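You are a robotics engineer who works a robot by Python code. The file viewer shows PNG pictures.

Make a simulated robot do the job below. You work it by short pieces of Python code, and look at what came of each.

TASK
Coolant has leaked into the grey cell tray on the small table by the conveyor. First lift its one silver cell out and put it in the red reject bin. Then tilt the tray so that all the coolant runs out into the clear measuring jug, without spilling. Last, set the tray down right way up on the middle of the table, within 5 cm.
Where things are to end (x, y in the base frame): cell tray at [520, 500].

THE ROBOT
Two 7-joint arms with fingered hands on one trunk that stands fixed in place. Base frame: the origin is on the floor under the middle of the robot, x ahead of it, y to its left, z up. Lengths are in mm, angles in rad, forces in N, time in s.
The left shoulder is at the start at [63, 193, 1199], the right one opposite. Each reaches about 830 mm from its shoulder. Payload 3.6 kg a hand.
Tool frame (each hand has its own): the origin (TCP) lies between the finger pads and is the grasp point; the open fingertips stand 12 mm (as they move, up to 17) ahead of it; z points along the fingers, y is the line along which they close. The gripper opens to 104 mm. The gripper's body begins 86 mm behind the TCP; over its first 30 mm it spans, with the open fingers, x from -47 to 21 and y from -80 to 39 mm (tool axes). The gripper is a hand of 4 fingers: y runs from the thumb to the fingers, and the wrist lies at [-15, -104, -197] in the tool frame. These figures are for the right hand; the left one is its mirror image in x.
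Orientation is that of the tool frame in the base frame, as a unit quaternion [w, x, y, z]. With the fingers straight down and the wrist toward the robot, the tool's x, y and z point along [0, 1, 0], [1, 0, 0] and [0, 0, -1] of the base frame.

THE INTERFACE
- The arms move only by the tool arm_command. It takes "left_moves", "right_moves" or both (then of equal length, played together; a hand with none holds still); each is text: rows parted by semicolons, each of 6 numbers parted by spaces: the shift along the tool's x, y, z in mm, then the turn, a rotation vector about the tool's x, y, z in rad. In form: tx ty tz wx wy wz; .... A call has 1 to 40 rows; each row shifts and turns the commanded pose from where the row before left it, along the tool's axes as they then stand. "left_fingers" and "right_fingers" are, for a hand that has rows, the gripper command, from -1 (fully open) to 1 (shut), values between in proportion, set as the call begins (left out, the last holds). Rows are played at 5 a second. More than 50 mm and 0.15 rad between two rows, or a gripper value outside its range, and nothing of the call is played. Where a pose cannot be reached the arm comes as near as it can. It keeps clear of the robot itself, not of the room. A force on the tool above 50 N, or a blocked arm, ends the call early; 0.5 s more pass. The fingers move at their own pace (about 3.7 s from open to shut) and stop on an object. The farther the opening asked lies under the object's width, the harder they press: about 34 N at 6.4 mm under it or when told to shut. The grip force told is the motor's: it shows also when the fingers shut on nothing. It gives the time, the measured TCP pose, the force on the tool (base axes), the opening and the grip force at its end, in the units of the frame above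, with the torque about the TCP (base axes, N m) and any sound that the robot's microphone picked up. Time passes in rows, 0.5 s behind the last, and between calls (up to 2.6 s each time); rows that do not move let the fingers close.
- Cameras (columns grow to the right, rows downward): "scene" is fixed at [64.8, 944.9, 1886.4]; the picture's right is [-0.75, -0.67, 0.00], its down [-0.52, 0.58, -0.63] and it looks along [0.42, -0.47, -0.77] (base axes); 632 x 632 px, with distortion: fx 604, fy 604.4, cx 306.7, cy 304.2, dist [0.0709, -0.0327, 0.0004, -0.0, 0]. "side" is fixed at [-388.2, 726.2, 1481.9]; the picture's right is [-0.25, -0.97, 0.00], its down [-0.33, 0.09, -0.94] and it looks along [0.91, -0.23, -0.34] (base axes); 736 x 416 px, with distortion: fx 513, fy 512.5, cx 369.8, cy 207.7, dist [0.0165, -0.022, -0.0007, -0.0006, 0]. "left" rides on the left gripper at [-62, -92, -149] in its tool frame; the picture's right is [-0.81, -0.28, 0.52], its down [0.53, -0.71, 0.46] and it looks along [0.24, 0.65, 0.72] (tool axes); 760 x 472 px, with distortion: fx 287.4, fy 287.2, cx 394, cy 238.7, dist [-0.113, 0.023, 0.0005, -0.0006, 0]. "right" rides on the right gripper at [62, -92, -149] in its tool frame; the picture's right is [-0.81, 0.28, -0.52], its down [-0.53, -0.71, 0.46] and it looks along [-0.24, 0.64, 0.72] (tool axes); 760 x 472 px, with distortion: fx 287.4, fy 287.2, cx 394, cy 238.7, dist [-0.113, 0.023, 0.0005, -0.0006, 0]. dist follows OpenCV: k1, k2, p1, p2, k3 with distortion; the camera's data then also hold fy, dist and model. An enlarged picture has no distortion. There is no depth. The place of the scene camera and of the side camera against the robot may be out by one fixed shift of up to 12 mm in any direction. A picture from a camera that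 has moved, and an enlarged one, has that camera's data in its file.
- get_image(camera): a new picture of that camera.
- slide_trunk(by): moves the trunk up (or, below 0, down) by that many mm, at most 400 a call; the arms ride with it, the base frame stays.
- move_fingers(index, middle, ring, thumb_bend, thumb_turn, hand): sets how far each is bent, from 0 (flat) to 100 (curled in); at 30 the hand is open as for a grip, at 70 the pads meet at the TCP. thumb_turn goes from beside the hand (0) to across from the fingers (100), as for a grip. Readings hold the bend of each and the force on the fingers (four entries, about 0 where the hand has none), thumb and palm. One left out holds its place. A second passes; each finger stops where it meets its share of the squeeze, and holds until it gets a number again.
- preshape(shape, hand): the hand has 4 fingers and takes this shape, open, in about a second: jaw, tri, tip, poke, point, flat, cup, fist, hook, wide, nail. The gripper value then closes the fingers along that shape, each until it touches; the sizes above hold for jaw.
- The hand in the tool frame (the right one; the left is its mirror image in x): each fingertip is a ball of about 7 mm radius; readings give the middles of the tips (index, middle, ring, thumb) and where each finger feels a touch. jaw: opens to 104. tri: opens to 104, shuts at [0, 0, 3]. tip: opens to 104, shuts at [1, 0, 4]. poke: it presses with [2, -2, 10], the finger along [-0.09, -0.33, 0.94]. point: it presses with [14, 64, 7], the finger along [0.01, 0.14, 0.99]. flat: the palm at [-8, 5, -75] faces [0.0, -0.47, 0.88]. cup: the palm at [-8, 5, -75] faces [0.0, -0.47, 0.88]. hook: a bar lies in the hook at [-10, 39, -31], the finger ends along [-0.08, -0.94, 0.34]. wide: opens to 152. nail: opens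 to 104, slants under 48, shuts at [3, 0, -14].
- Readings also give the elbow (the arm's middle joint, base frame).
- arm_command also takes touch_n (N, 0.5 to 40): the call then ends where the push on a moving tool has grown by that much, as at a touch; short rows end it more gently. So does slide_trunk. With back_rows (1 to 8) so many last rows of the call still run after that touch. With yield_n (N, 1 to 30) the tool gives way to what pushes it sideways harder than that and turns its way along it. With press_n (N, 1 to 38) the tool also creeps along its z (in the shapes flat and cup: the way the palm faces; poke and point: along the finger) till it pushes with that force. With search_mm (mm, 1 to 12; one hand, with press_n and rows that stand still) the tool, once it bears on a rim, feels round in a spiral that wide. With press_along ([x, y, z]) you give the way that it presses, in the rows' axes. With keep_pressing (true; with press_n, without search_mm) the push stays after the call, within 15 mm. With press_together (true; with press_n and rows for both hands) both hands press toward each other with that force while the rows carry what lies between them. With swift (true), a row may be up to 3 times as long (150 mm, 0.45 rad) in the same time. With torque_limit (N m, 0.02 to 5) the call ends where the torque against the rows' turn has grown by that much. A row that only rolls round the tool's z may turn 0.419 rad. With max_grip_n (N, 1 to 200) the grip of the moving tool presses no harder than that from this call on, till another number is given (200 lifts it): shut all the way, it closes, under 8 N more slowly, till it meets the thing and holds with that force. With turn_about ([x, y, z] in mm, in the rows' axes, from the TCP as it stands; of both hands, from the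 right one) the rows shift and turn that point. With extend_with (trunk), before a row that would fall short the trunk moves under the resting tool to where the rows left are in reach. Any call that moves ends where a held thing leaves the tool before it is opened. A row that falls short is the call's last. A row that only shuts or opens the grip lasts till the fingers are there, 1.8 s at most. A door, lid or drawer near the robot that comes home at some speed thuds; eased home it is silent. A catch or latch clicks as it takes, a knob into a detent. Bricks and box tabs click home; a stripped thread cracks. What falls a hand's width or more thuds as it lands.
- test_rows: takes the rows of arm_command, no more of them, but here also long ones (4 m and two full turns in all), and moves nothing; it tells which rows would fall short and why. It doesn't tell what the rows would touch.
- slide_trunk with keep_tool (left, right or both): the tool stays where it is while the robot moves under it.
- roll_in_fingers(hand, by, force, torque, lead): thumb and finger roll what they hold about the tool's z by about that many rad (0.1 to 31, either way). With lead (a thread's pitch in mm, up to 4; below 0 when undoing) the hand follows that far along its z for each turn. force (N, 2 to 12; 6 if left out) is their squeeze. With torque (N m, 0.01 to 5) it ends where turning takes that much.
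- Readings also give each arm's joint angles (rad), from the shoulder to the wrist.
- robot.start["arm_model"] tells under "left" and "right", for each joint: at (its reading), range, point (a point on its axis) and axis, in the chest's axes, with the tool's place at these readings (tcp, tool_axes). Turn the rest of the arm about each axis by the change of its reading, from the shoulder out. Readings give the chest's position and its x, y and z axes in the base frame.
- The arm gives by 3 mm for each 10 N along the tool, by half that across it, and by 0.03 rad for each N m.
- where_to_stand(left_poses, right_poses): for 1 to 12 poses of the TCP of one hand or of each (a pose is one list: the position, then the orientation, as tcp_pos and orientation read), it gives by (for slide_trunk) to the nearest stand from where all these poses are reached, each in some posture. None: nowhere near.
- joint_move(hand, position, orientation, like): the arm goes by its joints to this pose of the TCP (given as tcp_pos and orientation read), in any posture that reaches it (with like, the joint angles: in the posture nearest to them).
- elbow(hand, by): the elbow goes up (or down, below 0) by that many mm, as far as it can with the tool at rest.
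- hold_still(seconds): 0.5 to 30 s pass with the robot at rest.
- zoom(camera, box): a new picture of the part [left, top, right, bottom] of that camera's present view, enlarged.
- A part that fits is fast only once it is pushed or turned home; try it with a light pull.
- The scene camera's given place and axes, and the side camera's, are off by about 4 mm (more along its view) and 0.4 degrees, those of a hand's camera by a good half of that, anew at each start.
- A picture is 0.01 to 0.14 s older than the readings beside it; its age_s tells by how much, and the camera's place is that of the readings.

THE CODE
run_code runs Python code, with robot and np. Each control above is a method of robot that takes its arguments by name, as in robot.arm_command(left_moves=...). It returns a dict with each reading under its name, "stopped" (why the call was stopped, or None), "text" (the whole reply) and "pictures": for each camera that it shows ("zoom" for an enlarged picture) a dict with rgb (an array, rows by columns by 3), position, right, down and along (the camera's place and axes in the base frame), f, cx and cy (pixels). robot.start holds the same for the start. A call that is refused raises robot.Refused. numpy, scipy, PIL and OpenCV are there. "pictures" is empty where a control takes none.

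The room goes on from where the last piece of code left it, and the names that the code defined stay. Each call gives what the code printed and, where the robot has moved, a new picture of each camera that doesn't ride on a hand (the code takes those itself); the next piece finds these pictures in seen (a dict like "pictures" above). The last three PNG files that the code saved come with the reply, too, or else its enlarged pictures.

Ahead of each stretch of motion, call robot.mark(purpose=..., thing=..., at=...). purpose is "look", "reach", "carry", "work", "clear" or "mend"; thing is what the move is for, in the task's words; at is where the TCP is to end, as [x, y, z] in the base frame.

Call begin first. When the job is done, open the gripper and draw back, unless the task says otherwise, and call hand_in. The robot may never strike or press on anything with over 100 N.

Request:
begin()

```text
The code runs in /workdir/runs/start0.
time: 0.0
left_tcp_pos: [297.3, 418.6, 1397.6]
left_orientation: [0.0, 0.707, 0.707, 0.0]
left_force: [-0.2, 0.1, 0.3]
left_moment: [0.02, 0.0, -0.02]
left_grip_width: 103.8
left_gripper_force: 0.0
left_shape: jaw
left_bend: [30.0, 30.0, 30.0, 30.0, 97.0]
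left_finger forces: [0.1, 0.0, 0.0, 0.1, 0.1, 0.0]
left_fingertips: [[-6.1, 58.1, 2.7], [11.2, 58.3, 4.6], [27.6, 60.6, 0.8], [0.9, -58.9, 2.7]]
left_joint angles: [0.881, 2.135, 0.422, 1.48, 2.114, -1.77, 0.147]
left_elbow: [14.0, 449.6, 1369.0]
right_tcp_pos: [415.9, 62.9, 1366.9]
right_orientation: [0.0, 0.707, 0.707, 0.0]
right_force: [-1.0, -0.5, 0.1]
right_moment: [0.01, 0.02, 0.01]
right_grip_width: 103.5
right_gripper_force: 0.0
right_shape: jaw
right_bend: [30.0, 30.0, 30.0, 30.0, 97.0]
right_finger forces: [0.0, 0.0, 0.1, 0.0, 0.0, 0.0]
right_fingertips: [[5.8, 58.0, 3.2], [-11.1, 59.0, 3.6], [-28.1, 58.6, 0.0], [-0.3, -59.0, 2.2]]
right_joint angles: [2.693, 0.087, -1.131, 1.365, 1.508, -2.011, 1.271]
right_elbow: [300.0, -193.6, 1403.7]
trunk travel left (down, up): [-430.0, 106.0]
chest position: [45.1, -0.8, 1207.5]
chest axes: [[0.9027, 0.0002, -0.4304], [-0.0002, 1.0, 0.0], [0.4304, 0.0001, 0.9027]]
at 0 s; pictures: scene, side
```

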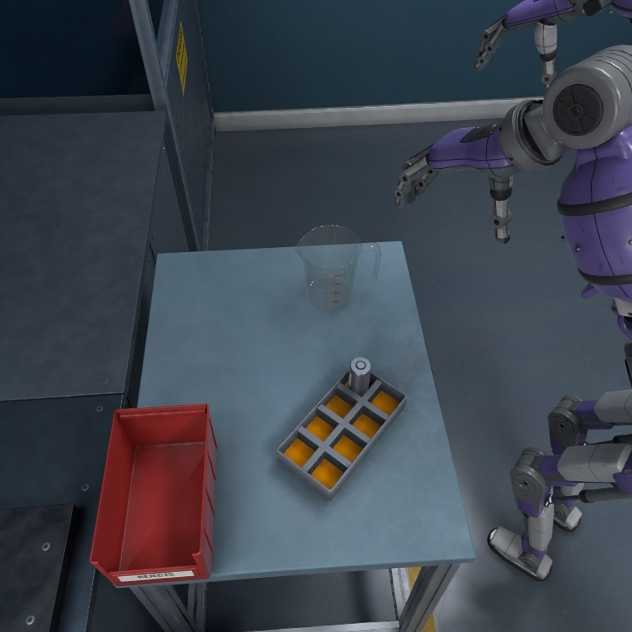

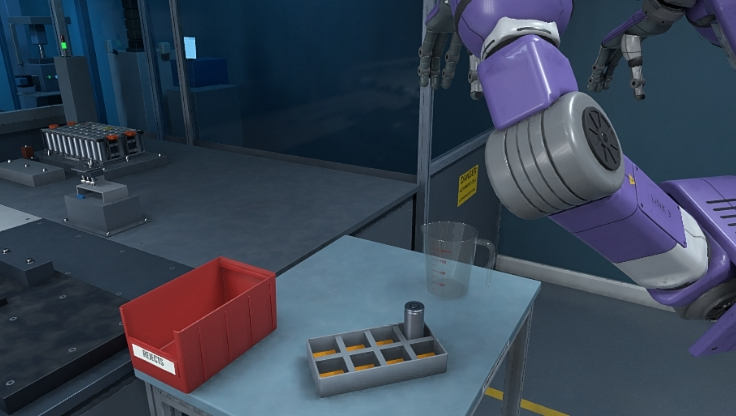

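```python
import cv2, json
from PIL import Image
S=robot.start
print(S.keys())
for k,v in S['pictures'].items():
    print(k,{a:b for a,b in v.items() if a!='rgb'})
print(S['arm_model'])
z1=robot.zoom(camera='scene',box=[265,345,425,505])
z2=robot.zoom(camera='side',box=[295,280,455,410])
z3=robot.zoom(camera='scene',box=[280,210,400,330])
for z in (z1,z2,z3):
    print(z['text']); p=z['pictures']['zoom']; print(p['rgb'].shape,{a:b for a,b in p.items() if a!='rgb'})
```

```text
dict_keys(['stopped', 'text', 'time', 'left_tcp_pos', 'left_orientation', 'left_force', 'left_moment', 'left_grip_width', 'left_gripper_force', 'left_shape', 'left_bend', 'left_finger forces', 'left_fingertips', 'left_joint angles', 'left_elbow', 'right_tcp_pos', 'right_orientation', 'right_force', 'right_moment', 'right_grip_width', 'right_gripper_force', 'right_shape', 'right_bend', 'right_finger forces', 'right_fingertips', 'right_joint angles', 'right_elbow', 'trunk travel left (down, up)', 'chest position', 'chest axes', 'pictures', 'arm_model'])
scene {'position': array([  64.8,  944.9, 1886.4]), 'right': array([-0.7458, -0.6662,  0.    ]), 'down': array([-0.5154,  0.5769, -0.6337]), 'along': array([ 0.4221, -0.4726, -0.7736]), 'f': 604.0, 'cx': 306.7, 'cy': 304.2, 'fy': 604.4, 'dist': array([ 0.0709, -0.0327,  0.0004, -0.    ,  0.    ]), 'model': 'radial', 'age_s': 0.106}
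right {'position': array([ 323.8,  123.6, 1514.6]), 'right': array([ 0.2753, -0.8104,  0.5172]), 'down': array([-0.7132, -0.5329, -0.4555]), 'along': array([ 0.6447, -0.2435, -0.7246]), 'f': 287.4, 'cx': 394.0, 'cy': 238.7, 'fy': 287.2, 'dist': array([-0.113 ,  0.023 ,  0.0005, -0.0006,  0.    ]), 'model': 'radial', 'age_s': 0.049}
left {'position': array([ 206.9,  356.1, 1548. ]), 'right': array([-0.2744, -0.8109, -0.517 ]), 'down': array([-0.7135,  0.5321, -0.4559]), 'along': array([ 0.6447,  0.2437, -0.7245]), 'f': 287.4, 'cx': 394.0, 'cy': 238.7, 'fy': 287.2, 'dist': array([-0.113 ,  0.023 ,  0.0005, -0.0006,  0.    ]), 'model': 'radial', 'age_s': 0.035}
side {'position': array([-388.2,  726.2, 1481.9]), 'right': array([-0.2494, -0.9684,  0.    ]), 'down': array([-0.3341,  0.086 , -0.9386]), 'along': array([ 0.909 , -0.2341, -0.345 ]), 'f': 513.0, 'cx': 369.8, 'cy': 207.7, 'fy': 512.5, 'dist': array([ 0.0165, -0.022 , -0.0007, -0.0006,  0.    ]), 'model': 'radial', 'age_s': 0.094}
{'left': {'at': [0.88209, 2.13401, 0.42324, 1.48091, 2.11394, -1.76889, 0.14713], 'range': [[-1.15192, 2.96706], [-0.40143, 2.56563], [-2.56563, 2.56563], [0.03491, 2.51327], [-2.86234, 2.86234], [-2.00713, 2.00713], [-3.00197, 3.00197]], 'point': [[20.0, 124.6, 0.0], [20.0, 192.6, 0.0], [-18.6, 271.8, 31.8], [-99.5, 450.0, 132.8], [-87.1, 462.0, 227.9], [-33.7, 434.2, 414.3], [15.1, 434.1, 388.9]], 'axis': [[0.0, -1.0, 0.0], [0.6356, 0.0, 0.772], [0.4122, -0.8456, -0.3393], [0.8562, 0.4868, -0.173], [-0.2731, 0.1424, -0.9514], [-0.0671, -0.9894, -0.1288], [-0.8871, 0.0001, 0.4616]], 'slides': [False, False, False, False, False, False, False], 'tcp': [145.6, 419.1, 281.2], 'tool_axes': [[-0.0005, 1.0, -0.0012], [0.9025, 0.001, 0.4306], [0.4306, -0.0009, -0.9025]]}, 'right': {'at': [2.69269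, 0.08796, -1.13115, 1.36537, 1.50779, -2.0101, 1.27025], 'range': [[-1.15192, 2.96706], [-0.40143, 2.56563], [-2.56563, 2.56563], [0.03491, 2.51327], [-2.86234, 2.86234], [-2.00713, 2.00713], [-3.00197, 3.00197]], 'point': [[20.0, -124.6, 0.0], [20.0, -192.6, 0.0], [60.4, -200.8, 84.0], [144.7, -193.7, 287.5], [135.7, -121.9, 351.6], [86.1, 47.4, 436.5], [134.9, 47.4, 411.2]], 'axis': [[0.0, -1.0, 0.0], [0.901, 0.0, -0.4339], [0.4322, -0.0878, 0.8975], [-0.8315, -0.424, 0.359], [-0.2535, 0.8645, 0.4339], [0.4411, -0.2959, 0.8473], [0.887, 0.0, -0.4617]], 'slides': [False, False, False, False, False, False, False], 'tcp': [265.2, 62.4, 303.5], 'tool_axes': [[-0.0001, 1.0, 0.0], [0.9026, 0.0001, 0.4305], [0.4305, 0.0, -0.9026]]}}
3.96 times; it has an f, cx and cy of its own
(632, 632, 3) {'position': array([  64.8,  944.9, 1886.4]), 'right': array([-0.7458, -0.6662,  0.    ]), 'down': array([-0.5154,  0.5769, -0.6337]), 'along': array([ 0.4221, -0.4726, -0.7736]), 'f': 2391.5, 'cx': 164.8, 'cy': -158.7, 'age_s': 0.106}
3.20 times; it has an f, cx and cy of its own
(416, 736, 3) {'position': array([-388.2,  726.2, 1481.9]), 'right': array([-0.2494, -0.9684,  0.    ]), 'down': array([-0.3341,  0.086 , -0.9386]), 'along': array([ 0.909 , -0.2341, -0.345 ]), 'f': 1643.1, 'cx': 351.2, 'cy': -231.8, 'age_s': 0.094}
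5.28 times; it has an f, cx and cy of its own
(632, 632, 3) {'position': array([  64.8,  944.9, 1886.4]), 'right': array([-0.7458, -0.6662,  0.    ]), 'down': array([-0.5154,  0.5769, -0.6337]), 'along': array([ 0.4221, -0.4726, -0.7736]), 'f': 3187.7, 'cx': 140.6, 'cy': 495.9, 'age_s': 0.106}
at 0 s; pictures: 002_zoom.png, 003_zoom.png, 004_zoom.png
```

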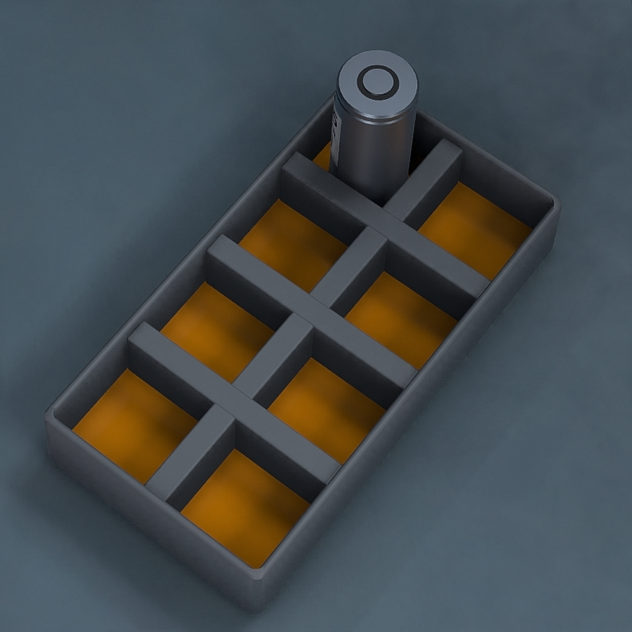

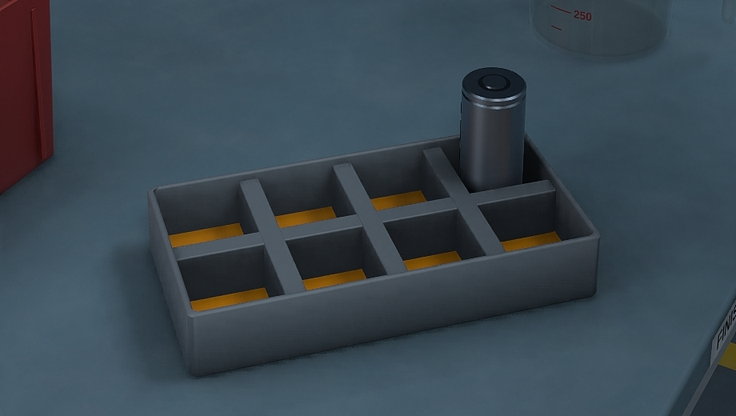

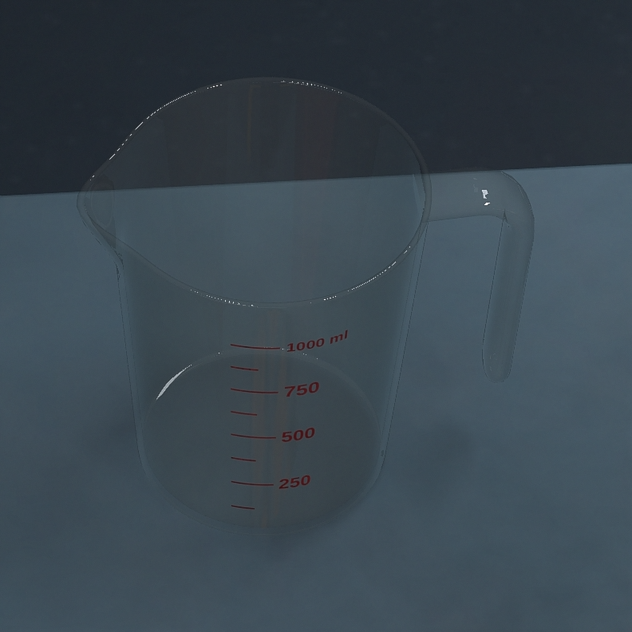

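```python
def ray(p,u,v):
    if 'dist' in p and p.get('dist') is not None:
        K=np.array([[p['f'],0,p['cx']],[0,p.get('fy',p['f']),p['cy']],[0,0,1.]])
        x,y=cv2.undistortPointsIter(np.array([[[u,v]]],float),K,np.array(p['dist'],float),None,None,(3,100,1e-10))[0,0]
    else:
        x=(u-p['cx'])/p['f'];y=(v-p['cy'])/p['f']
    d=x*np.array(p['right'])+y*np.array(p['down'])+np.array(p['along'])
    return np.array(p['position'],float),d/np.linalg.norm(d)
def proj(p,X):
    X=np.atleast_2d(np.array(X,float))-p['position']
    z=X@p['along'];x=X@p['right']/z;y=X@p['down']/z
    if 'dist' in p and p.get('dist') is not None:
        k1,k2,p1,p2,k3=p['dist'];r2=x*x+y*y;s=1+k1*r2+k2*r2*r2+k3*r2**3
        x,y=x*s+2*p1*x*y+p2*(r2+2*x*x),y*s+p1*(r2+2*y*y)+2*p2*x*y
    return np.stack([p['cx']+p['f']*x,p['cy']+p.get('fy',p['f'])*y],1)
def tri(*obs):
    A=np.zeros((3,3));b=np.zeros(3);R=[ray(*o) for o in obs]
    for o,d in R:
        M=np.eye(3)-np.outer(d,d);A+=M;b+=M@o
    X=np.linalg.solve(A,b)
    return X.round(1),[round(float(np.linalg.norm(np.cross(X-o,d))),1) for o,d in R]
def onz(p,u,v,z):
    o,d=ray(p,u,v);return (o+d*(z-o[2])/d[2]).round(1)
P1=z1['pictures']['zoom'];P2=z2['pictures']['zoom'];P3=z3['pictures']['zoom']
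sc=S['pictures']['scene'];sd=S['pictures']['side']
print('cell top',tri((P1,378,81),(P2,493,81)))
print('tray corner far-left',tri((P1,47,415),(P2,149,190)))
print('tray near-left',tri((P1,257,578),(P2,190,317)))
print('tray near-right',tri((P1,560,201),(P2,599,236)))
print('tray near-left bottom',tri((P1,257,614),(P2,194,377)))
print('table',tri((sc,158,254),(sd,346,235)),tri((sc,402,241),(sd,541,282)))
Image.fromarray(S['pictures']['left']['rgb']).save('l.png');Image.fromarray(S['pictures']['right']['rgb']).save('r.png')
z4=robot.zoom(camera='side',box=[400,210,510,310]);P4=z4['pictures']['zoom'];Image.fromarray(P4['rgb']).save('z4.png')
```

```text
cell top (array([390.5, 439.1, 988.2]), [2.6, 2.6])
tray corner far-left (array([408.3, 637.7, 936.3]), [2.1, 2.1])
tray near-left (array([294.4, 632.6, 935.9]), [2.1, 2.1])
tray near-right (array([306.8, 405.3, 935.2]), [2.9, 2.9])
tray near-left bottom (array([293.2, 632.2, 899.3]), [1.9, 1.9])
table (array([957.4, 451.9, 892.7]), [0.9, 0.9]) (array([568.1,  53.3, 892. ]), [3.5, 3.5])
at 0 s; pictures: l.png, r.png, z4.png
```

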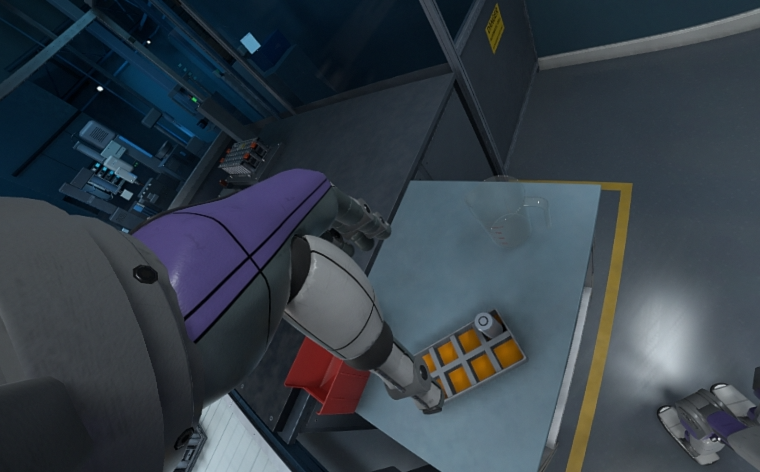

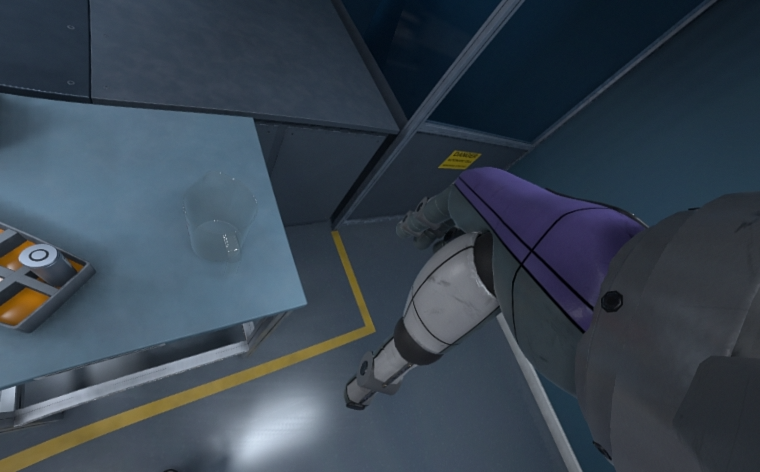

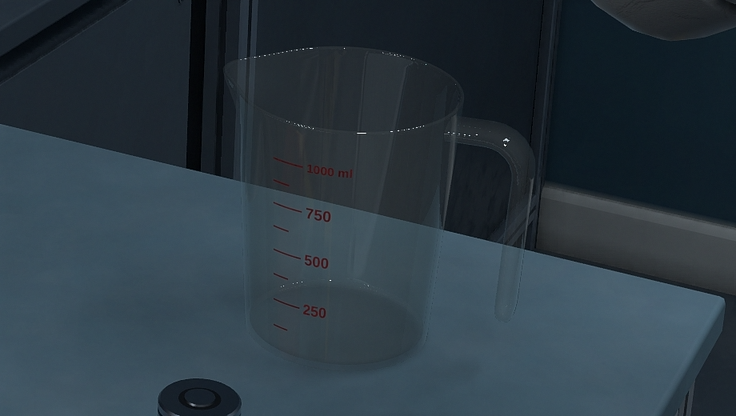

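```python
def zoom(cam,box,name=None):
    p=robot.zoom(camera=cam,box=[int(b) for b in box])['pictures']['zoom']
    if name: Image.fromarray(p['rgb']).save(name)
    return p
L1=zoom('left',[400,300,560,410],'a.png')
R1=zoom('right',[0,220,160,340],'b.png')
R2=zoom('right',[150,160,310,270],'c.png')
```

```text
at 0 s; pictures: a.png, b.png, c.png
```

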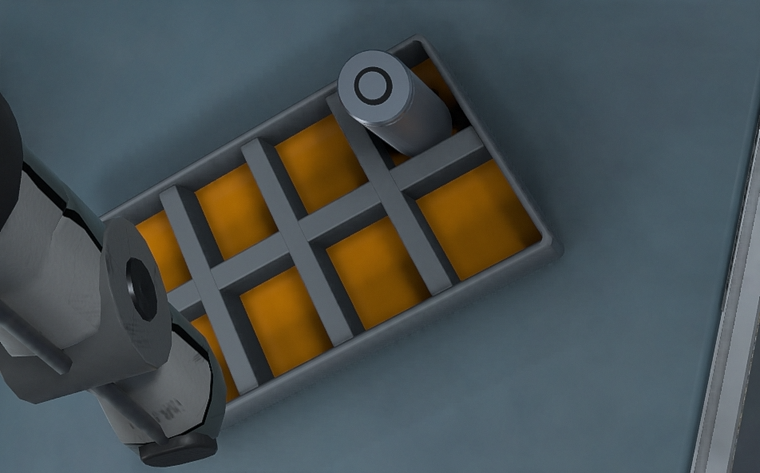

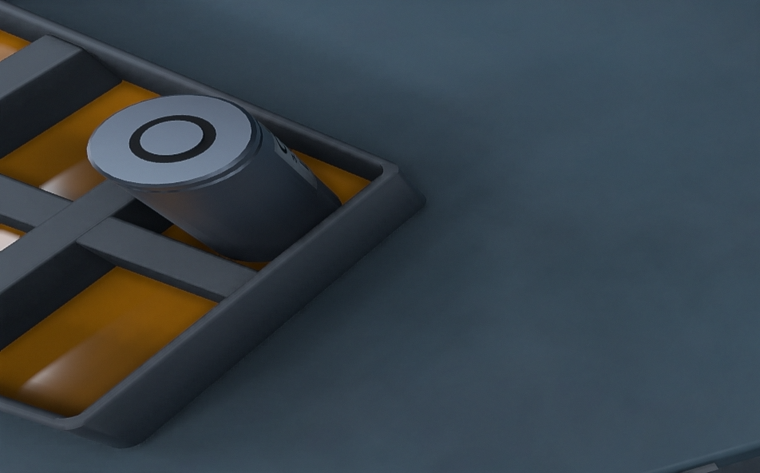

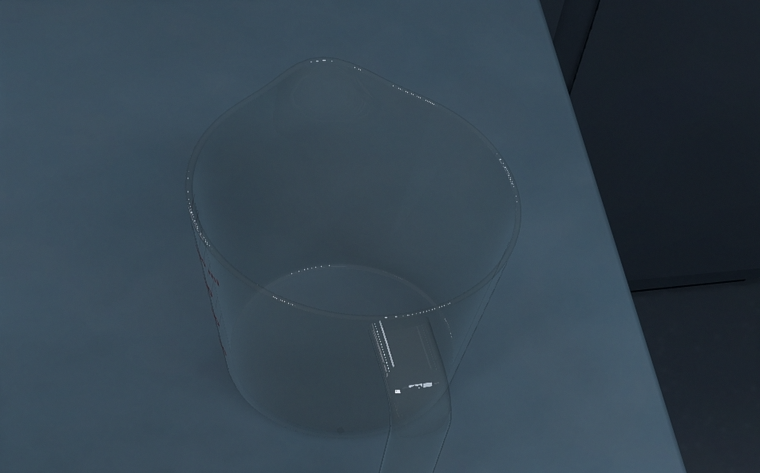

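```python
lf=S['pictures']['left'];rt=S['pictures']['right']
print('cell top hands',tri((L1,373,86),(R1,172,138)))
print('cell top all',tri((L1,373,86),(R1,172,138),(P1,378,81),(P2,493,81)))
print('near-right hands',tri((L1,551,243),(R1,72,427)),tri((L1,551,243),(R1,72,427),(P1,560,201),(P2,599,236)))
print('far-right hands',tri((L1,419,36),(R1,396,166)))
print('table c',tri((lf,411,181),(rt,253,118)),tri((lf,601,184),(rt,307,304)))
L2=zoom('left',[440,160,580,260],'a.png')
P5=zoom('scene',[60,390,270,600],'b.png')
P6=zoom('side',[100,245,300,405],'c.png')
```

```text
cell top hands (array([397.5, 433.9, 987.5]), [0.6, 0.6])
cell top all (array([396.7, 435.7, 983.3]), [2.8, 0.8, 4.6, 3.4])
near-right hands (array([312.8, 401.6, 932.8]), [0.2, 0.2]) (array([311.5, 402.4, 930.6]), [1.8, 1.1, 4.4, 3.2])
far-right hands (array([428.4, 406.4, 934.7]), [0.1, 0.1])
table c (array([961.1, 441.9, 899.8]), [0.5, 0.5]) (array([567.3,  51.5, 906.5]), [0.3, 0.3])
at 0 s; pictures: a.png, b.png, c.png
```

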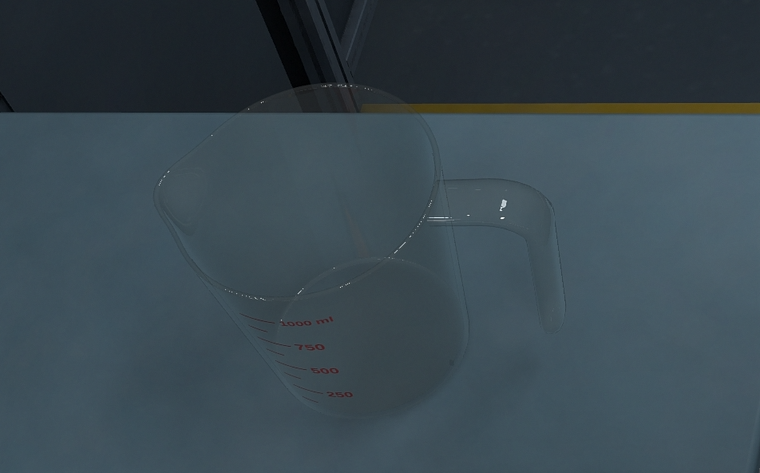

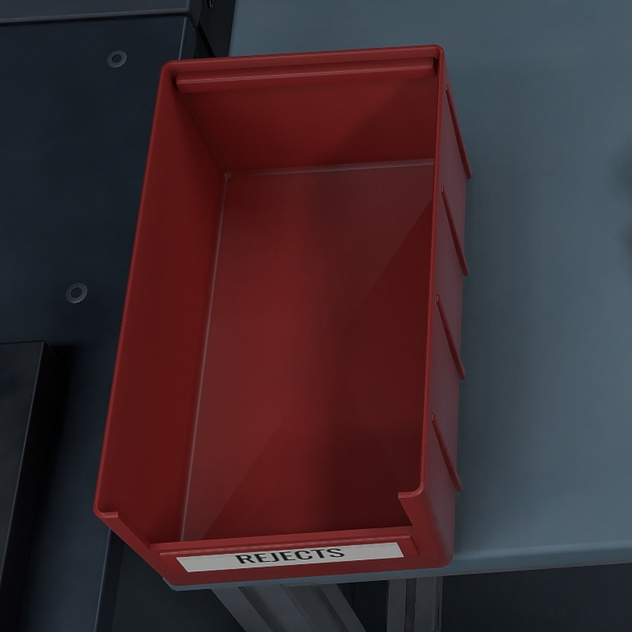

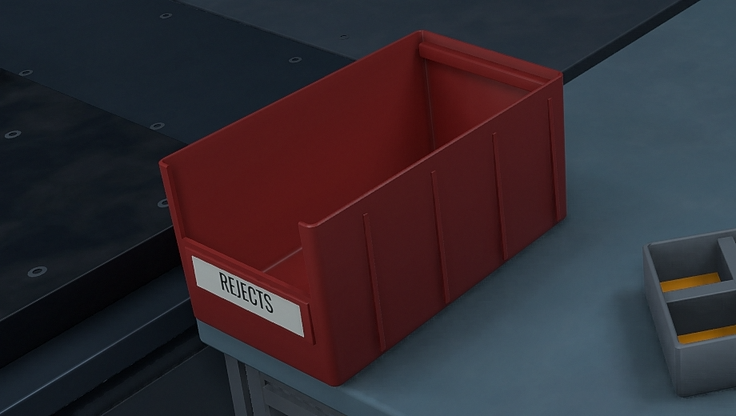

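```python
off=np.array([6.5,-4.5,-1.5])
for n,a,b in [('bin back far',(165,63),(421,31)),('bin back near',(442,47),(562,73)),('front far',(96,511),(161,162)),('front near',(422,494),(312,227))]:
    X,e=tri((P5,*a),(P6,*b));print(n,X+off,e)
print('spout',tri((L2,153,194),(R2,322,57)), tri((P3,78,203),(P4,223,68))[0]+off)
from scipy.optimize import least_squares
def sh(p):
    q=dict(p);q['position']=np.array(p['position'])+off;return q
rim=[(L2,[(340,83),(400,97),(430,130),(441,170),(425,225),(390,260),(345,286),(300,297),(265,299),(235,294),(285,90)]),
     (R2,[(186,190),(192,222),(208,248),(240,280),(283,303),(340,317),(400,318),(450,305),(495,272),(521,215),(513,180),(500,158),(195,150)]),
     (sh(P3),[(260,77),(320,84),(380,112),(420,160),(431,200),(415,245),(380,274),(325,297),(250,306),(200,298),(200,88),(165,106)]),
     (sh(P4),[(345,47),(400,54),(440,68),(464,97),(450,118),(410,129),(360,133),(310,128),(290,123)])]
def res(q):
    r=[]
    for p,pts in rim:
        for u,v in pts:
            o,d=ray(p,u,v);X=o+d*(q[2]-o[2])/d[2];r.append(np.hypot(*(X[:2]-q[:2]))-q[3])
    return r
s=least_squares(res,[580,250,1040,55]);print(s.x,np.round(s.fun,1))
for u,v in [(158,254),(402,241),(475,556),(115,584)]:
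    print('table',onz(sh(sc),u,v,896))
print('handle end',tri((L2,553,334),(sh(P3),497,380),(sh(P4),505,320)))
print('handle top',tri((L2,540,195),(sh(P3),522,192),(sh(P4),525,140)))
# tray corners at z=934
for n,p,uv in [('FL',sh(P1),(45,415)),('NL',sh(P1),(257,581)),('NR',sh(P1),(562,201)),('NR',L1,(554,244)),('FR',L1,(420,33)),('FR',R1,(400,166)),('NR',R1,(70,430))]:
    print(n,onz(p,*uv,934))
print('cell r',[np.linalg.norm(onz(L1,*uv,987)-onz(L1,373,86,987)) for uv in [(338,86),(373,50),(409,86),(373,122)]])
```

```text
bin back far [ 627.3  780.1 1018. ] [0.1, 0.1]
bin back near [ 522.8  676.6 1020.2] [1.0, 1.0]
front far [ 462.5  942.2 1019.2] [0.0, 0.0]
front near [ 357.2  839.1 1020.6] [0.4, 0.4]
spout (array([ 643.1,  336.4, 1039.3]), [0.2, 0.2]) [ 645.1  335.6 1035.7]
[ 597.15683692  281.41516209 1036.35447935   60.22804437] [ 3.   3.1  1.2  0.9  0.8 -1.  -1.8 -2.8 -2.3 -1.6  3.7  2.3  2.5  2.
  1.8  1.1 -0.2 -0.7 -1.2 -2.6 -1.8 -2.3 -2.6  2.1  1.8  2.   1.5  0.6
  1.3  0.5 -1.8 -3.1 -1.8 -0.6  0.6 -0.9 -1.9 -2.1 -1.9 -1.7  0.3 -0.9
  0.6  1.9  2.1]
table [959.2 450.8 896. ]
table [572.4  49.1 896. ]
table [ 77.2 539.7 896. ]
table [462.9 937.6 896. ]
handle end (array([528.1, 215.4, 923.9]), [0.6, 1.9, 1.8])
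handle top (array([ 534.9,  206.8, 1023.9]), [3.1, 2.2, 3.6])
FL [416.3 631.3 934. ]
NL [300.7 626.7 934. ]
NR [312.8 397.1 934. ]
NR [311.8 400.6 934. ]
FR [429.9 405.2 934. ]
FR [429.1 405.8 934. ]
NR [311.8 400.6 934. ]
cell r [np.float64(17.66635219845908), np.float64(18.076780686836926), np.float64(17.620726432244492), np.float64(17.494284781036335)]
at 0 s; pictures: none, as the robot has not moved
```

```python
H1=zoom('scene',[380,100,540,260],'a.png')
H2=zoom('side',[570,0,700,110],'b.png')
H3=zoom('scene',[272,410,362,500],'c.png')
```

```text
at 0 s; pictures: a.png, b.png, c.png
```

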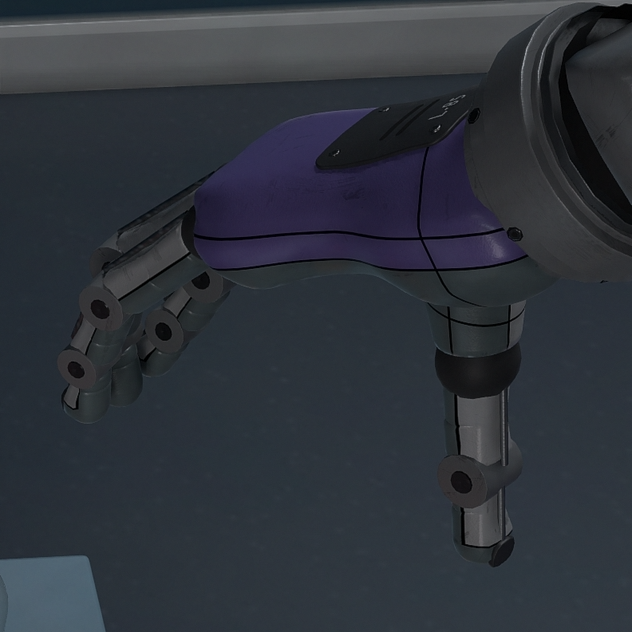

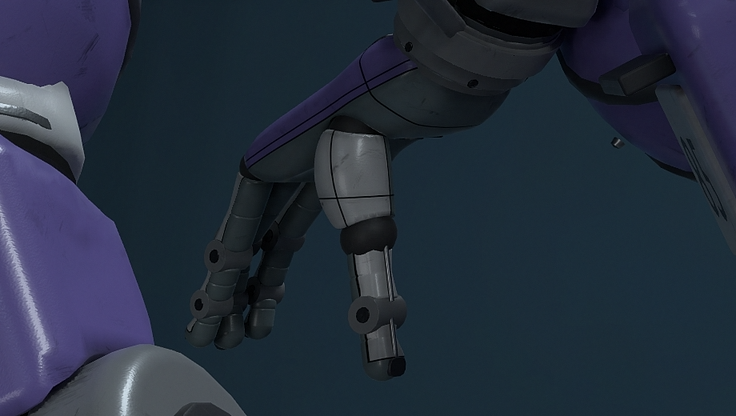

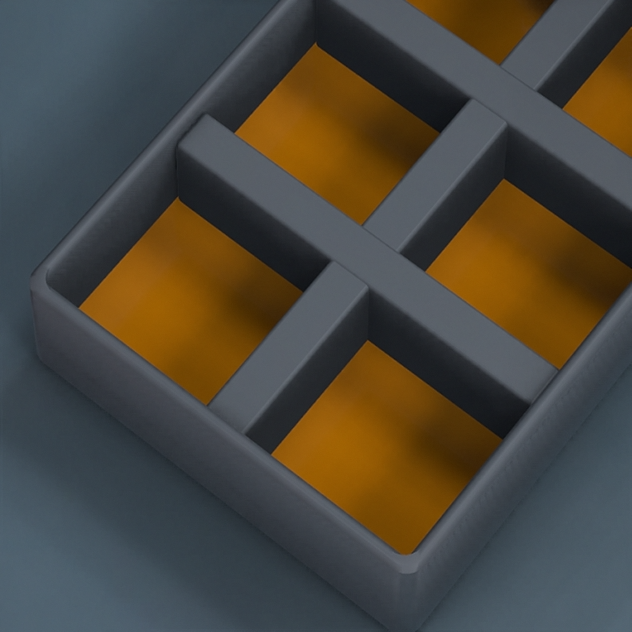

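```python
from scipy.spatial.transform import Rotation as Rot, Slerp
R0=np.array([[0,1,0],[1,0,0],[0,0,-1.]]).T
def Rz(a): return Rot.from_euler('z',a,degrees=True).as_matrix()
def Ry(a): return Rot.from_euler('y',a,degrees=True).as_matrix()
def Rx(a): return Rot.from_euler('x',a,degrees=True).as_matrix()
def ori(yaw,lean=0,roll=0): return Rz(yaw)@Ry(-lean)@Rx(roll)@R0
def quat(R):
    q=Rot.from_matrix(R).as_quat();return [float(q[3]),*map(float,q[:3])]
def mat(q): return Rot.from_quat([*q[1:],q[0]]).as_matrix()
def pose(p,R): return [*map(float,p),*quat(R)]
nb=np.array([0.70,0.714,0]);tb=np.array([-0.714,0.70,0]);B0=np.array([523,677,0.])
for s_,t_,z_,ln in [(70,70,970,0),(70,70,970,5),(75,70,970,10),(80,70,970,15),(90,70,970,20),(80,70,1000,20),(70,110,970,0),(70,110,970,10)]:
    p=B0+s_*nb+t_*tb+[0,0,z_]
    r=robot.where_to_stand(left_poses=[pose(p,ori(52,ln))])
    print(s_,t_,z_,ln,p.round(),r['text'])
def ony(p,u,v,y):
    o,d=ray(p,u,v);return (o+d*(y-o[1])/d[1])
T0=np.array(S['left_tcp_pos'])
for n,uv in [('tip',(482,548)),('ip',(490,465)),('ball',(479,362)),('base',(476,310))]:
    print(n,(R0.T@(ony(sh(H1),*uv,418.6)-T0)).round())
print(proj(sh(H1),[T0+R0@np.array(t) for t in S['left_fingertips']]))
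a=onz(sh(H3),370,288,933);o,d=ray(sh(H3),370,341);t=((a-o)[:2]@d[:2])/(d[:2]@d[:2]);print('liquid',o+t*d)
```

```text
70 70 970 0 [522. 776. 970.] by: None
70 70 970 5 [522. 776. 970.] by: None
75 70 970 10 [526. 780. 970.] by: None
80 70 970 15 [529. 783. 970.] by: None
90 70 970 20 [536. 790. 970.] by: None
80 70 1000 20 [ 529.  783. 1000.] by: None
70 110 970 0 [493. 804. 970.] by: None
70 110 970 10 [493. 804. 970.] by: None
tip [  0. -60.   5.]
ip [  0. -54. -24.]
ball [  0. -42. -55.]
base [  0. -37. -70.]
[[160.36902919 354.73336594]
 [126.51310191 386.64675333]
 [ 90.48309455 400.36101831]
 [480.06051797 543.05130897]]
liquid [353.79056167 577.30365473 903.75468113]
at 0 s; pictures: scene, side
```

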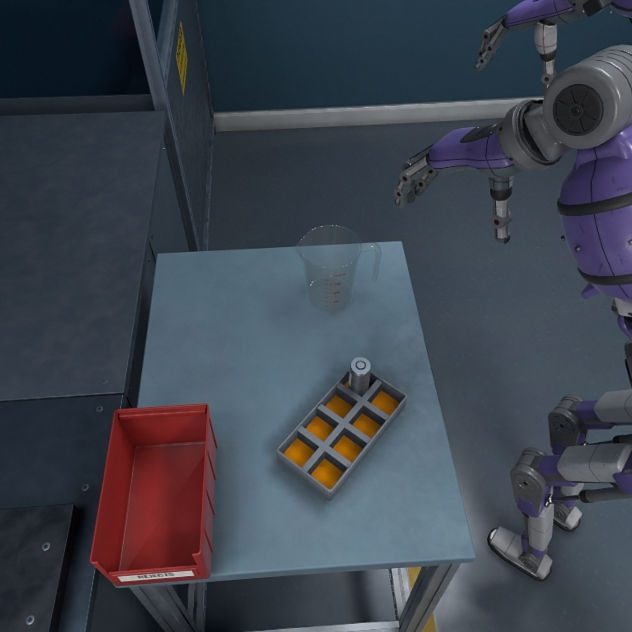

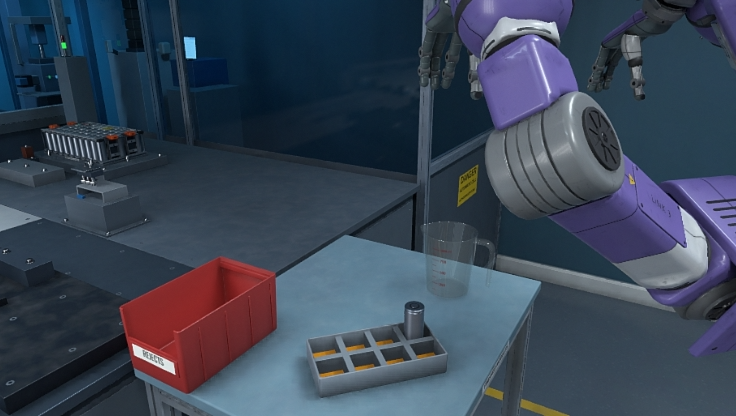

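```python
SH=np.array([63,193,1199.]);WR=np.array([15,-104,-197.])
for s_,t_,z_,ln in [(40,60,970,15),(40,60,970,20),(50,60,970,20),(60,60,970,20),(60,60,970,25),(70,60,970,25),(70,60,970,30),(80,60,970,30),(90,60,970,30),(100,60,970,30),(90,60,990,40),(100,60,990,40),(110,60,990,40),(100,60,1020,50),(70,110,1060,50)]:
    p=B0+s_*nb+t_*tb+[0,0,z_];R=ori(52,ln)
    r=robot.where_to_stand(left_poses=[pose(p,R)])
    w=p+R@WR
    print(s_,t_,z_,ln,p.round(),w.round(),round(np.linalg.norm(w-SH)),r['text'])
def rows_from(p0,Ra,poses):
    out=[]
    for p,R in poses:
        out.append(np.r_[Ra.T@(np.array(p)-p0),Rot.from_matrix(Ra.T@R).as_rotvec()]);p0=np.array(p,float);Ra=R
    return out
def txt(rows): return '; '.join(' '.join([f'{x:.2f}' for x in r[:3]]+[f'{x:.5f}' for x in r[3:]]) for r in rows)
r=robot.test_rows(left_moves=txt(rows_from(T0,R0,[([397,434,1060],ori(20,20)),([397,434,968],ori(20,20)),([397,434,1110],ori(20,20)),([529,783,1110],ori(52,20)),([529,783,970],ori(52,20))])))
print(r)
```

```text
40 60 970 15 [508. 748. 970.] [ 403.  637. 1133.] 563 by: -100.0
40 60 970 20 [508. 748. 970.] [ 395.  627. 1120.] 552 by: -100.0
50 60 970 20 [515. 755. 970.] [ 402.  634. 1120.] 562 by: -100.0
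60 60 970 20 [522. 762. 970.] [ 409.  641. 1120.] 571 by: -100.0
60 60 970 25 [522. 762. 970.] [ 401.  631. 1105.] 561 by: -100.0
70 60 970 25 [529. 769. 970.] [ 408.  638. 1105.] 571 by: -100.0
70 60 970 30 [529. 769. 970.] [ 401.  630. 1089.] 563 by: -100.0
80 60 970 30 [536. 776. 970.] [ 408.  637. 1089.] 573 by: -100.0
90 60 970 30 [543. 783. 970.] [ 415.  644. 1089.] 583 by: -100.0
100 60 970 30 [550. 790. 970.] [ 422.  651. 1089.] 592 by: -100.0
90 60 990 40 [543. 783. 990.] [ 404.  630. 1074.] 568 by: -200.0
100 60 990 40 [550. 790. 990.] [ 411.  637. 1074.] 578 by: -200.0
110 60 990 40 [557. 798. 990.] [ 418.  644. 1074.] 588 by: -200.0
100 60 1020 50 [ 550.  790. 1020.] [ 404.  628. 1067.] 568 by: -200.0
70 110 1060 50 [ 493.  804. 1060.] [ 348.  642. 1107.] 539 by: -100.0
{'stopped': None, 'text': 'every row is in reach\nleft fingertips at the last pose, as now bent (base frame): [[568.0, 823.0, 987.0], [556.0, 835.0, 987.0], [542.0, 845.0, 991.0], [496.0, 740.0, 948.0]]', 'every row is in reach': '', 'left fingertips at the last pose, as now bent (base frame)': [[568.0, 823.0, 987.0], [556.0, 835.0, 987.0], [542.0, 845.0, 991.0], [496.0, 740.0, 948.0]], 'pictures': {}}
at 0 s; pictures: scene, side
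```

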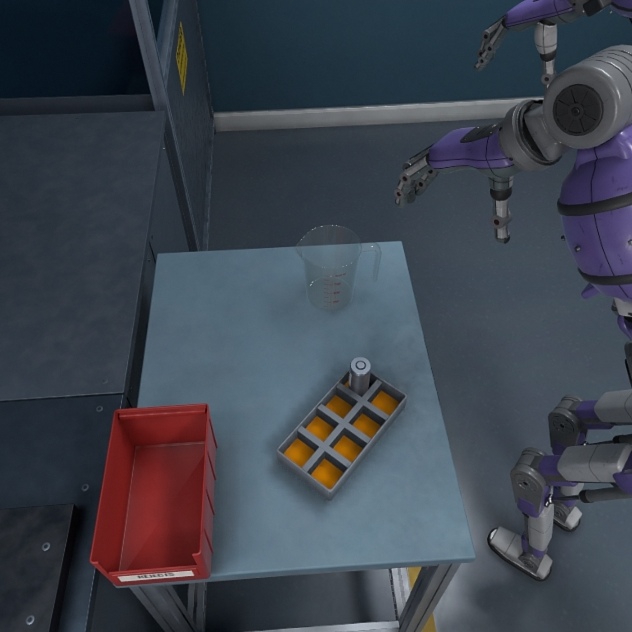

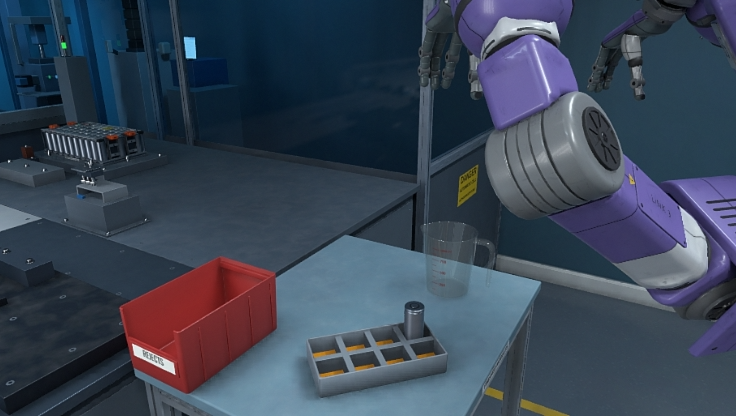

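```python
cell=np.array([397.3,434.2,987.])
JUG=np.array([597.,281.,1036.])
pb=B0+74*nb+68*tb
pre=[(cell+[0,0,70],ori(25,9)),(cell+[0,0,-11],ori(25,9)),(cell+[0,0,130],ori(25,9)),(pb+[0,0,1125],ori(52,17)),(pb+[0,0,975],ori(52,17)),(pb+[0,0,1080],ori(52,17)),
     (np.array([365,504,1020.]),ori(3)),(np.array([365,504,917.]),ori(3)),(np.array([380,500,1080.]),ori(0))]
print(robot.test_rows(left_moves=txt(rows_from(T0,R0,pre)))['text'])
def pour_pose(lipW,yaw,tilt,lipT,dT):
    Rl=ori(yaw);d=Rl@dT;ax=np.cross([0,0,1.],d)
    R=Rot.from_rotvec(ax*np.radians(tilt)).as_matrix()@Rl
    return np.array(lipW)-R@lipT,R
for name,lipT,sx,sy in [('FR',np.array([-102,57,-17.]),-1,1),('NR',np.array([-102,-57,-17.]),-1,-1),('FL',np.array([115,57,-17.]),1,1)]:
  for a in [40]:
    dT=np.array([sx*np.cos(np.radians(a)),sy*np.sin(np.radians(a)),0])
    for y0,y1 in ([(0,0),(-20,-20),(-30,-30),(-45,-45),(-20,-60),(-30,-75)] if name=='FR' else [(0,0),(20,20),(40,40)]):
        ps=[pour_pose(JUG+[0,0,np.interp(t,[0,20,60,100],[55,48,30,22])],np.interp(t,[0,100],[y0,y1]),t,lipT,dT) for t in range(0,111,10)]
        r=robot.test_rows(left_moves=txt(rows_from(T0,R0,pre+ps)))
        print(name,a,y0,y1,[int(np.linalg.norm(p+R@WR-SH)) for p,R in ps[::2]],r['text'].split('\nleft fingertips')[0])
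```

```text
every row is in reach
left fingertips at the last pose, as now bent (base frame): [[439.0, 494.0, 1078.0], [440.0, 511.0, 1077.0], [441.0, 528.0, 1081.0], [322.0, 500.0, 1079.0]]
FR 40 0 0 [431, 461, 502, 549, 597, 641] left hand would fall short: row 19, 20, 21 (row 19: the arm is stretched; short by 15.0 mm and 0.14 rad; no clear posture reaches the last pose from here; it does with the tool turned by [-0.087, 0.157, -0.489] rad about the base axes; with extend_with the robot looks for a place from which the rows are in reach)
FR 40 -20 -20 [497, 498, 507, 524, 548, 575] every row is in reach
FR 40 -30 -30 [532, 520, 512, 512, 522, 538] every row is in reach
FR 40 -45 -45 [582, 552, 522, 497, 483, 482] every row is in reach
FR 40 -20 -60 [497, 515, 516, 498, 466, 427] every row is in reach
FR 40 -30 -75 [532, 539, 525, 488, 436, 378] every row is in reach
NR 40 0 0 [533, 477, 420, 373, 346, 347] every row is in reach
NR 40 20 20 [490, 450, 413, 386, 376, 385] every row is in reach
NR 40 40 40 [453, 437, 426, 424, 432, 449] left hand would fall short: row 18, 19, 20, 21 (row 18: joint 3, 6 at its end (1 is at the shoulder); short by 3.0 mm and 0.035 rad; another posture of the arm reaches the last pose; with extend_with the robot looks for a place from which the rows are in reach)
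FL 40 0 0 [380, 437, 503, 570, 633, 685] left hand would fall short: row 18, 19, 20, 21 (row 18: joint 6 at its end (1 is at the shoulder); short by 23.0 mm and 0.175 rad; no clear posture reaches the last pose from here; with extend_with the robot looks for a place from which the rows are in reach)
FL 40 20 20 [427, 456, 496, 541, 587, 628] left hand would fall short: row 19, 20, 21 (row 19: the arm is stretched; short by 6.0 mm and 0.035 rad; no clear posture reaches the last pose from here; it does with the tool turned by [0.017, 0.192, 0.489] rad about the base axes; with extend_with the robot looks for a place from which the rows are in reach)
FL 40 40 40 [489, 489, 496, 511, 534, 559] every row is in reach
at 0 s; pictures: scene, side
```

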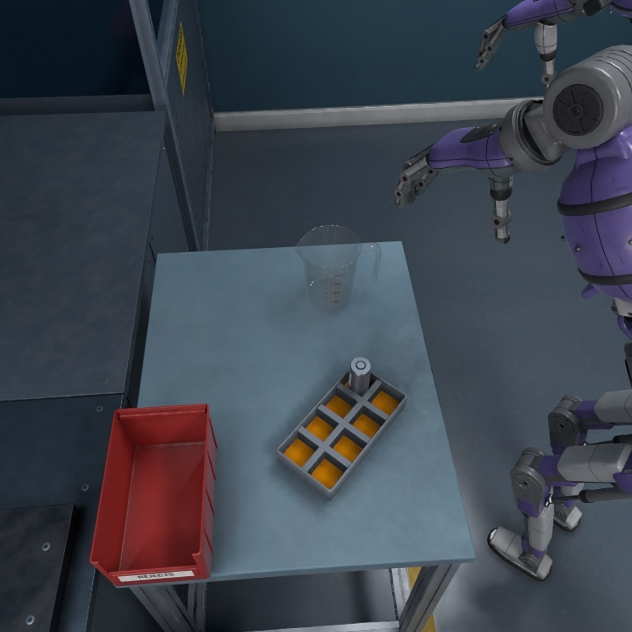

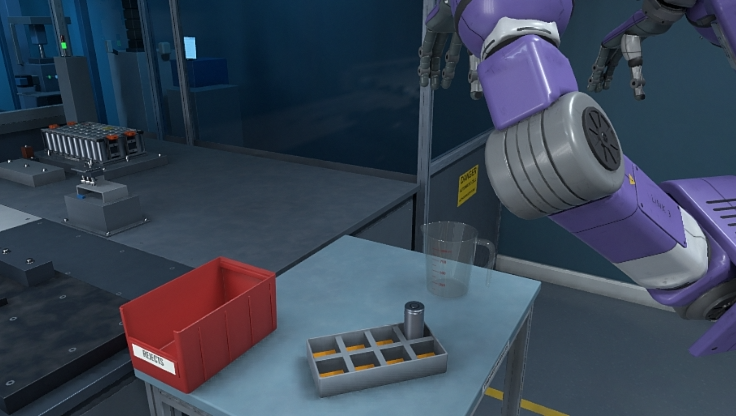

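```python
cmd={'p':T0.copy(),'R':R0.copy()}
last=S
def meas(r=None):
    r=r or last
    return np.array(r['left_tcp_pos']),mat(r['left_orientation'])
def show(r):
    p,R=meas(r)
    print('t',r['time'],'stopped',r['stopped'],'| pos',p,'err',(p-cmd['p']).round(1),'rot err',Rot.from_matrix(R@cmd['R'].T).as_rotvec().round(3))
    print('\n'.join(l for l in r['text'].split('\n') if not l.startswith('right_') and not l.startswith('time') and not l.startswith('chest axes')))
def play(poses,**kw):
    global last
    rows=rows_from(cmd['p'],cmd['R'],poses)
    r=robot.arm_command(left_moves=txt(rows),**kw);last=r
    if r['stopped']:
        cmd['p'],cmd['R']=meas(r)
    else:
        cmd['p'],cmd['R']=np.array(poses[-1][0],float),poses[-1][1]
    show(r);return r
def test(poses):
    return robot.test_rows(left_moves=txt(rows_from(cmd['p'],cmd['R'],poses)))['text']
def ease(n,ramp=0.3):
    t=(np.arange(n)+.5)/n;v=np.minimum(1,np.minimum(t,1-t)/ramp);v=np.sin(v*np.pi/2);return np.cumsum(v)/v.sum()
from scipy.interpolate import BSpline
def path(ctrl,R1,n,rspan=(0,1),ramp=0.3,start=None):
    p0,Ra=start or (cmd['p'],cmd['R'])
    C=np.array([p0,*ctrl],float);k=min(2,len(C)-1)
    kn=np.r_[[0]*k,np.linspace(0,1,len(C)-k+1),[1]*k]
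    Pp=BSpline(kn,C,k)(np.linspace(0,1,600));L=np.r_[0,np.cumsum(np.linalg.norm(np.diff(Pp,axis=0),axis=1))];L/=max(L[-1],1e-9)
    sl=Slerp([0,1],Rot.from_matrix([Ra,R1]));out=[]
    for s in ease(n,ramp):
        u=np.clip((s-rspan[0])/(rspan[1]-rspan[0]),0,1)
        if rspan!=(0,1): u=u*u*(3-2*u)
        out.append((np.array([np.interp(s,L,Pp[:,i]) for i in range(3)]),sl(u).as_matrix()))
    return out
Rc=ori(25,9)
ps=path([cell+[-10,-5,170],cell+[0,0,45]],Rc,13)
print(test(ps),max(np.linalg.norm(r[:3]) for r in rows_from(cmd['p'],cmd['R'],ps)))
robot.mark(purpose='reach',thing='silver cell',at=[397,434,974])
r=robot.preshape(shape='tri',hand='left');show(r)
r=play(ps,left_fingers=-0.3)
print(r['pictures'].keys())
im=robot.get_image(camera='left')['pictures']['left'];Image.fromarray(im['rgb']).save('a.png')
c=proj(im,cell)[0];print(c)
L3=zoom('left',[c[0]-110,c[1]-80,c[0]+110,c[1]+60],'b.png');print(proj(L3,cell))
```

```text
every row is in reach
left fingertips at the last pose, as now bent (base frame): [[453.0, 454.0, 1039.0], [447.0, 469.0, 1038.0], [440.0, 485.0, 1042.0], [345.0, 410.0, 1022.0]] 37.289472087265196
t 0.9 stopped None | pos [ 297.3  418.6 1397.6] err [0. 0. 0.] rot err [0. 0. 0.]
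left_tcp_pos: [297.3, 418.6, 1397.6]
left_orientation: [0.0, 0.707, 0.707, 0.0]
left_force: [-0.5, -0.3, 0.0]
left_moment: [0.01, 0.04, -0.02]
left_grip_width: 101.9
left_gripper_force: 0.1
left_shape: tri
left_bend: [31.0, 30.0, 93.0, 30.0, 97.0]
left_finger forces: [0.0, 0.1, 0.0, 0.0, 0.0, 0.0]
left_fingertips: [[-9.7, 57.1, 3.0], [8.6, 59.4, 4.3], [25.0, -8.2, -51.4], [0.9, -58.9, 2.7]]
left_joint angles: [0.881, 2.135, 0.422, 1.48, 2.114, -1.77, 0.147]
left_elbow: [14.0, 449.6, 1369.0]
trunk travel left (down, up): [-430.0, 106.0]
chest position: [45.1, -0.8, 1207.5]
t 4.0 stopped None | pos [ 395.9  435.  1032.5] err [-1.4  0.8  0.5] rot err [-0.    -0.004 -0.002]
left_tcp_pos: [395.9, 435.0, 1032.5]
left_orientation: [0.044, 0.536, 0.84, 0.067]
left_force: [-0.9, -0.1, 0.0]
left_moment: [-0.01, -0.04, 0.0]
left_grip_width: 66.4
left_gripper_force: 0.2
left_shape: tri
left_bend: [44.0, 44.0, 95.0, 45.0, 99.0]
left_finger forces: [0.1, 0.1, 0.0, 0.0, 0.0, 0.0]
left_fingertips: [[-8.3, 41.2, 4.3], [9.0, 41.0, 4.8], [25.2, -7.0, -55.1], [0.0, -42.2, 2.7]]
left_joint angles: [1.489, 1.913, -1.11, 2.351, 0.925, -0.997, 1.183]
left_elbow: [-0.1, 495.7, 1247.0]
left joints allow a turn about the tool's z of: [3.84, -1.047]
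trunk travel left (down, up): [-430.0, 106.0]
chest position: [45.1, -0.8, 1207.6]
dict_keys([])
[429.21238607 318.85055069]
[[372.13252714 260.83910544]]
at 4 s; pictures: scene, side, a.png, b.png
```

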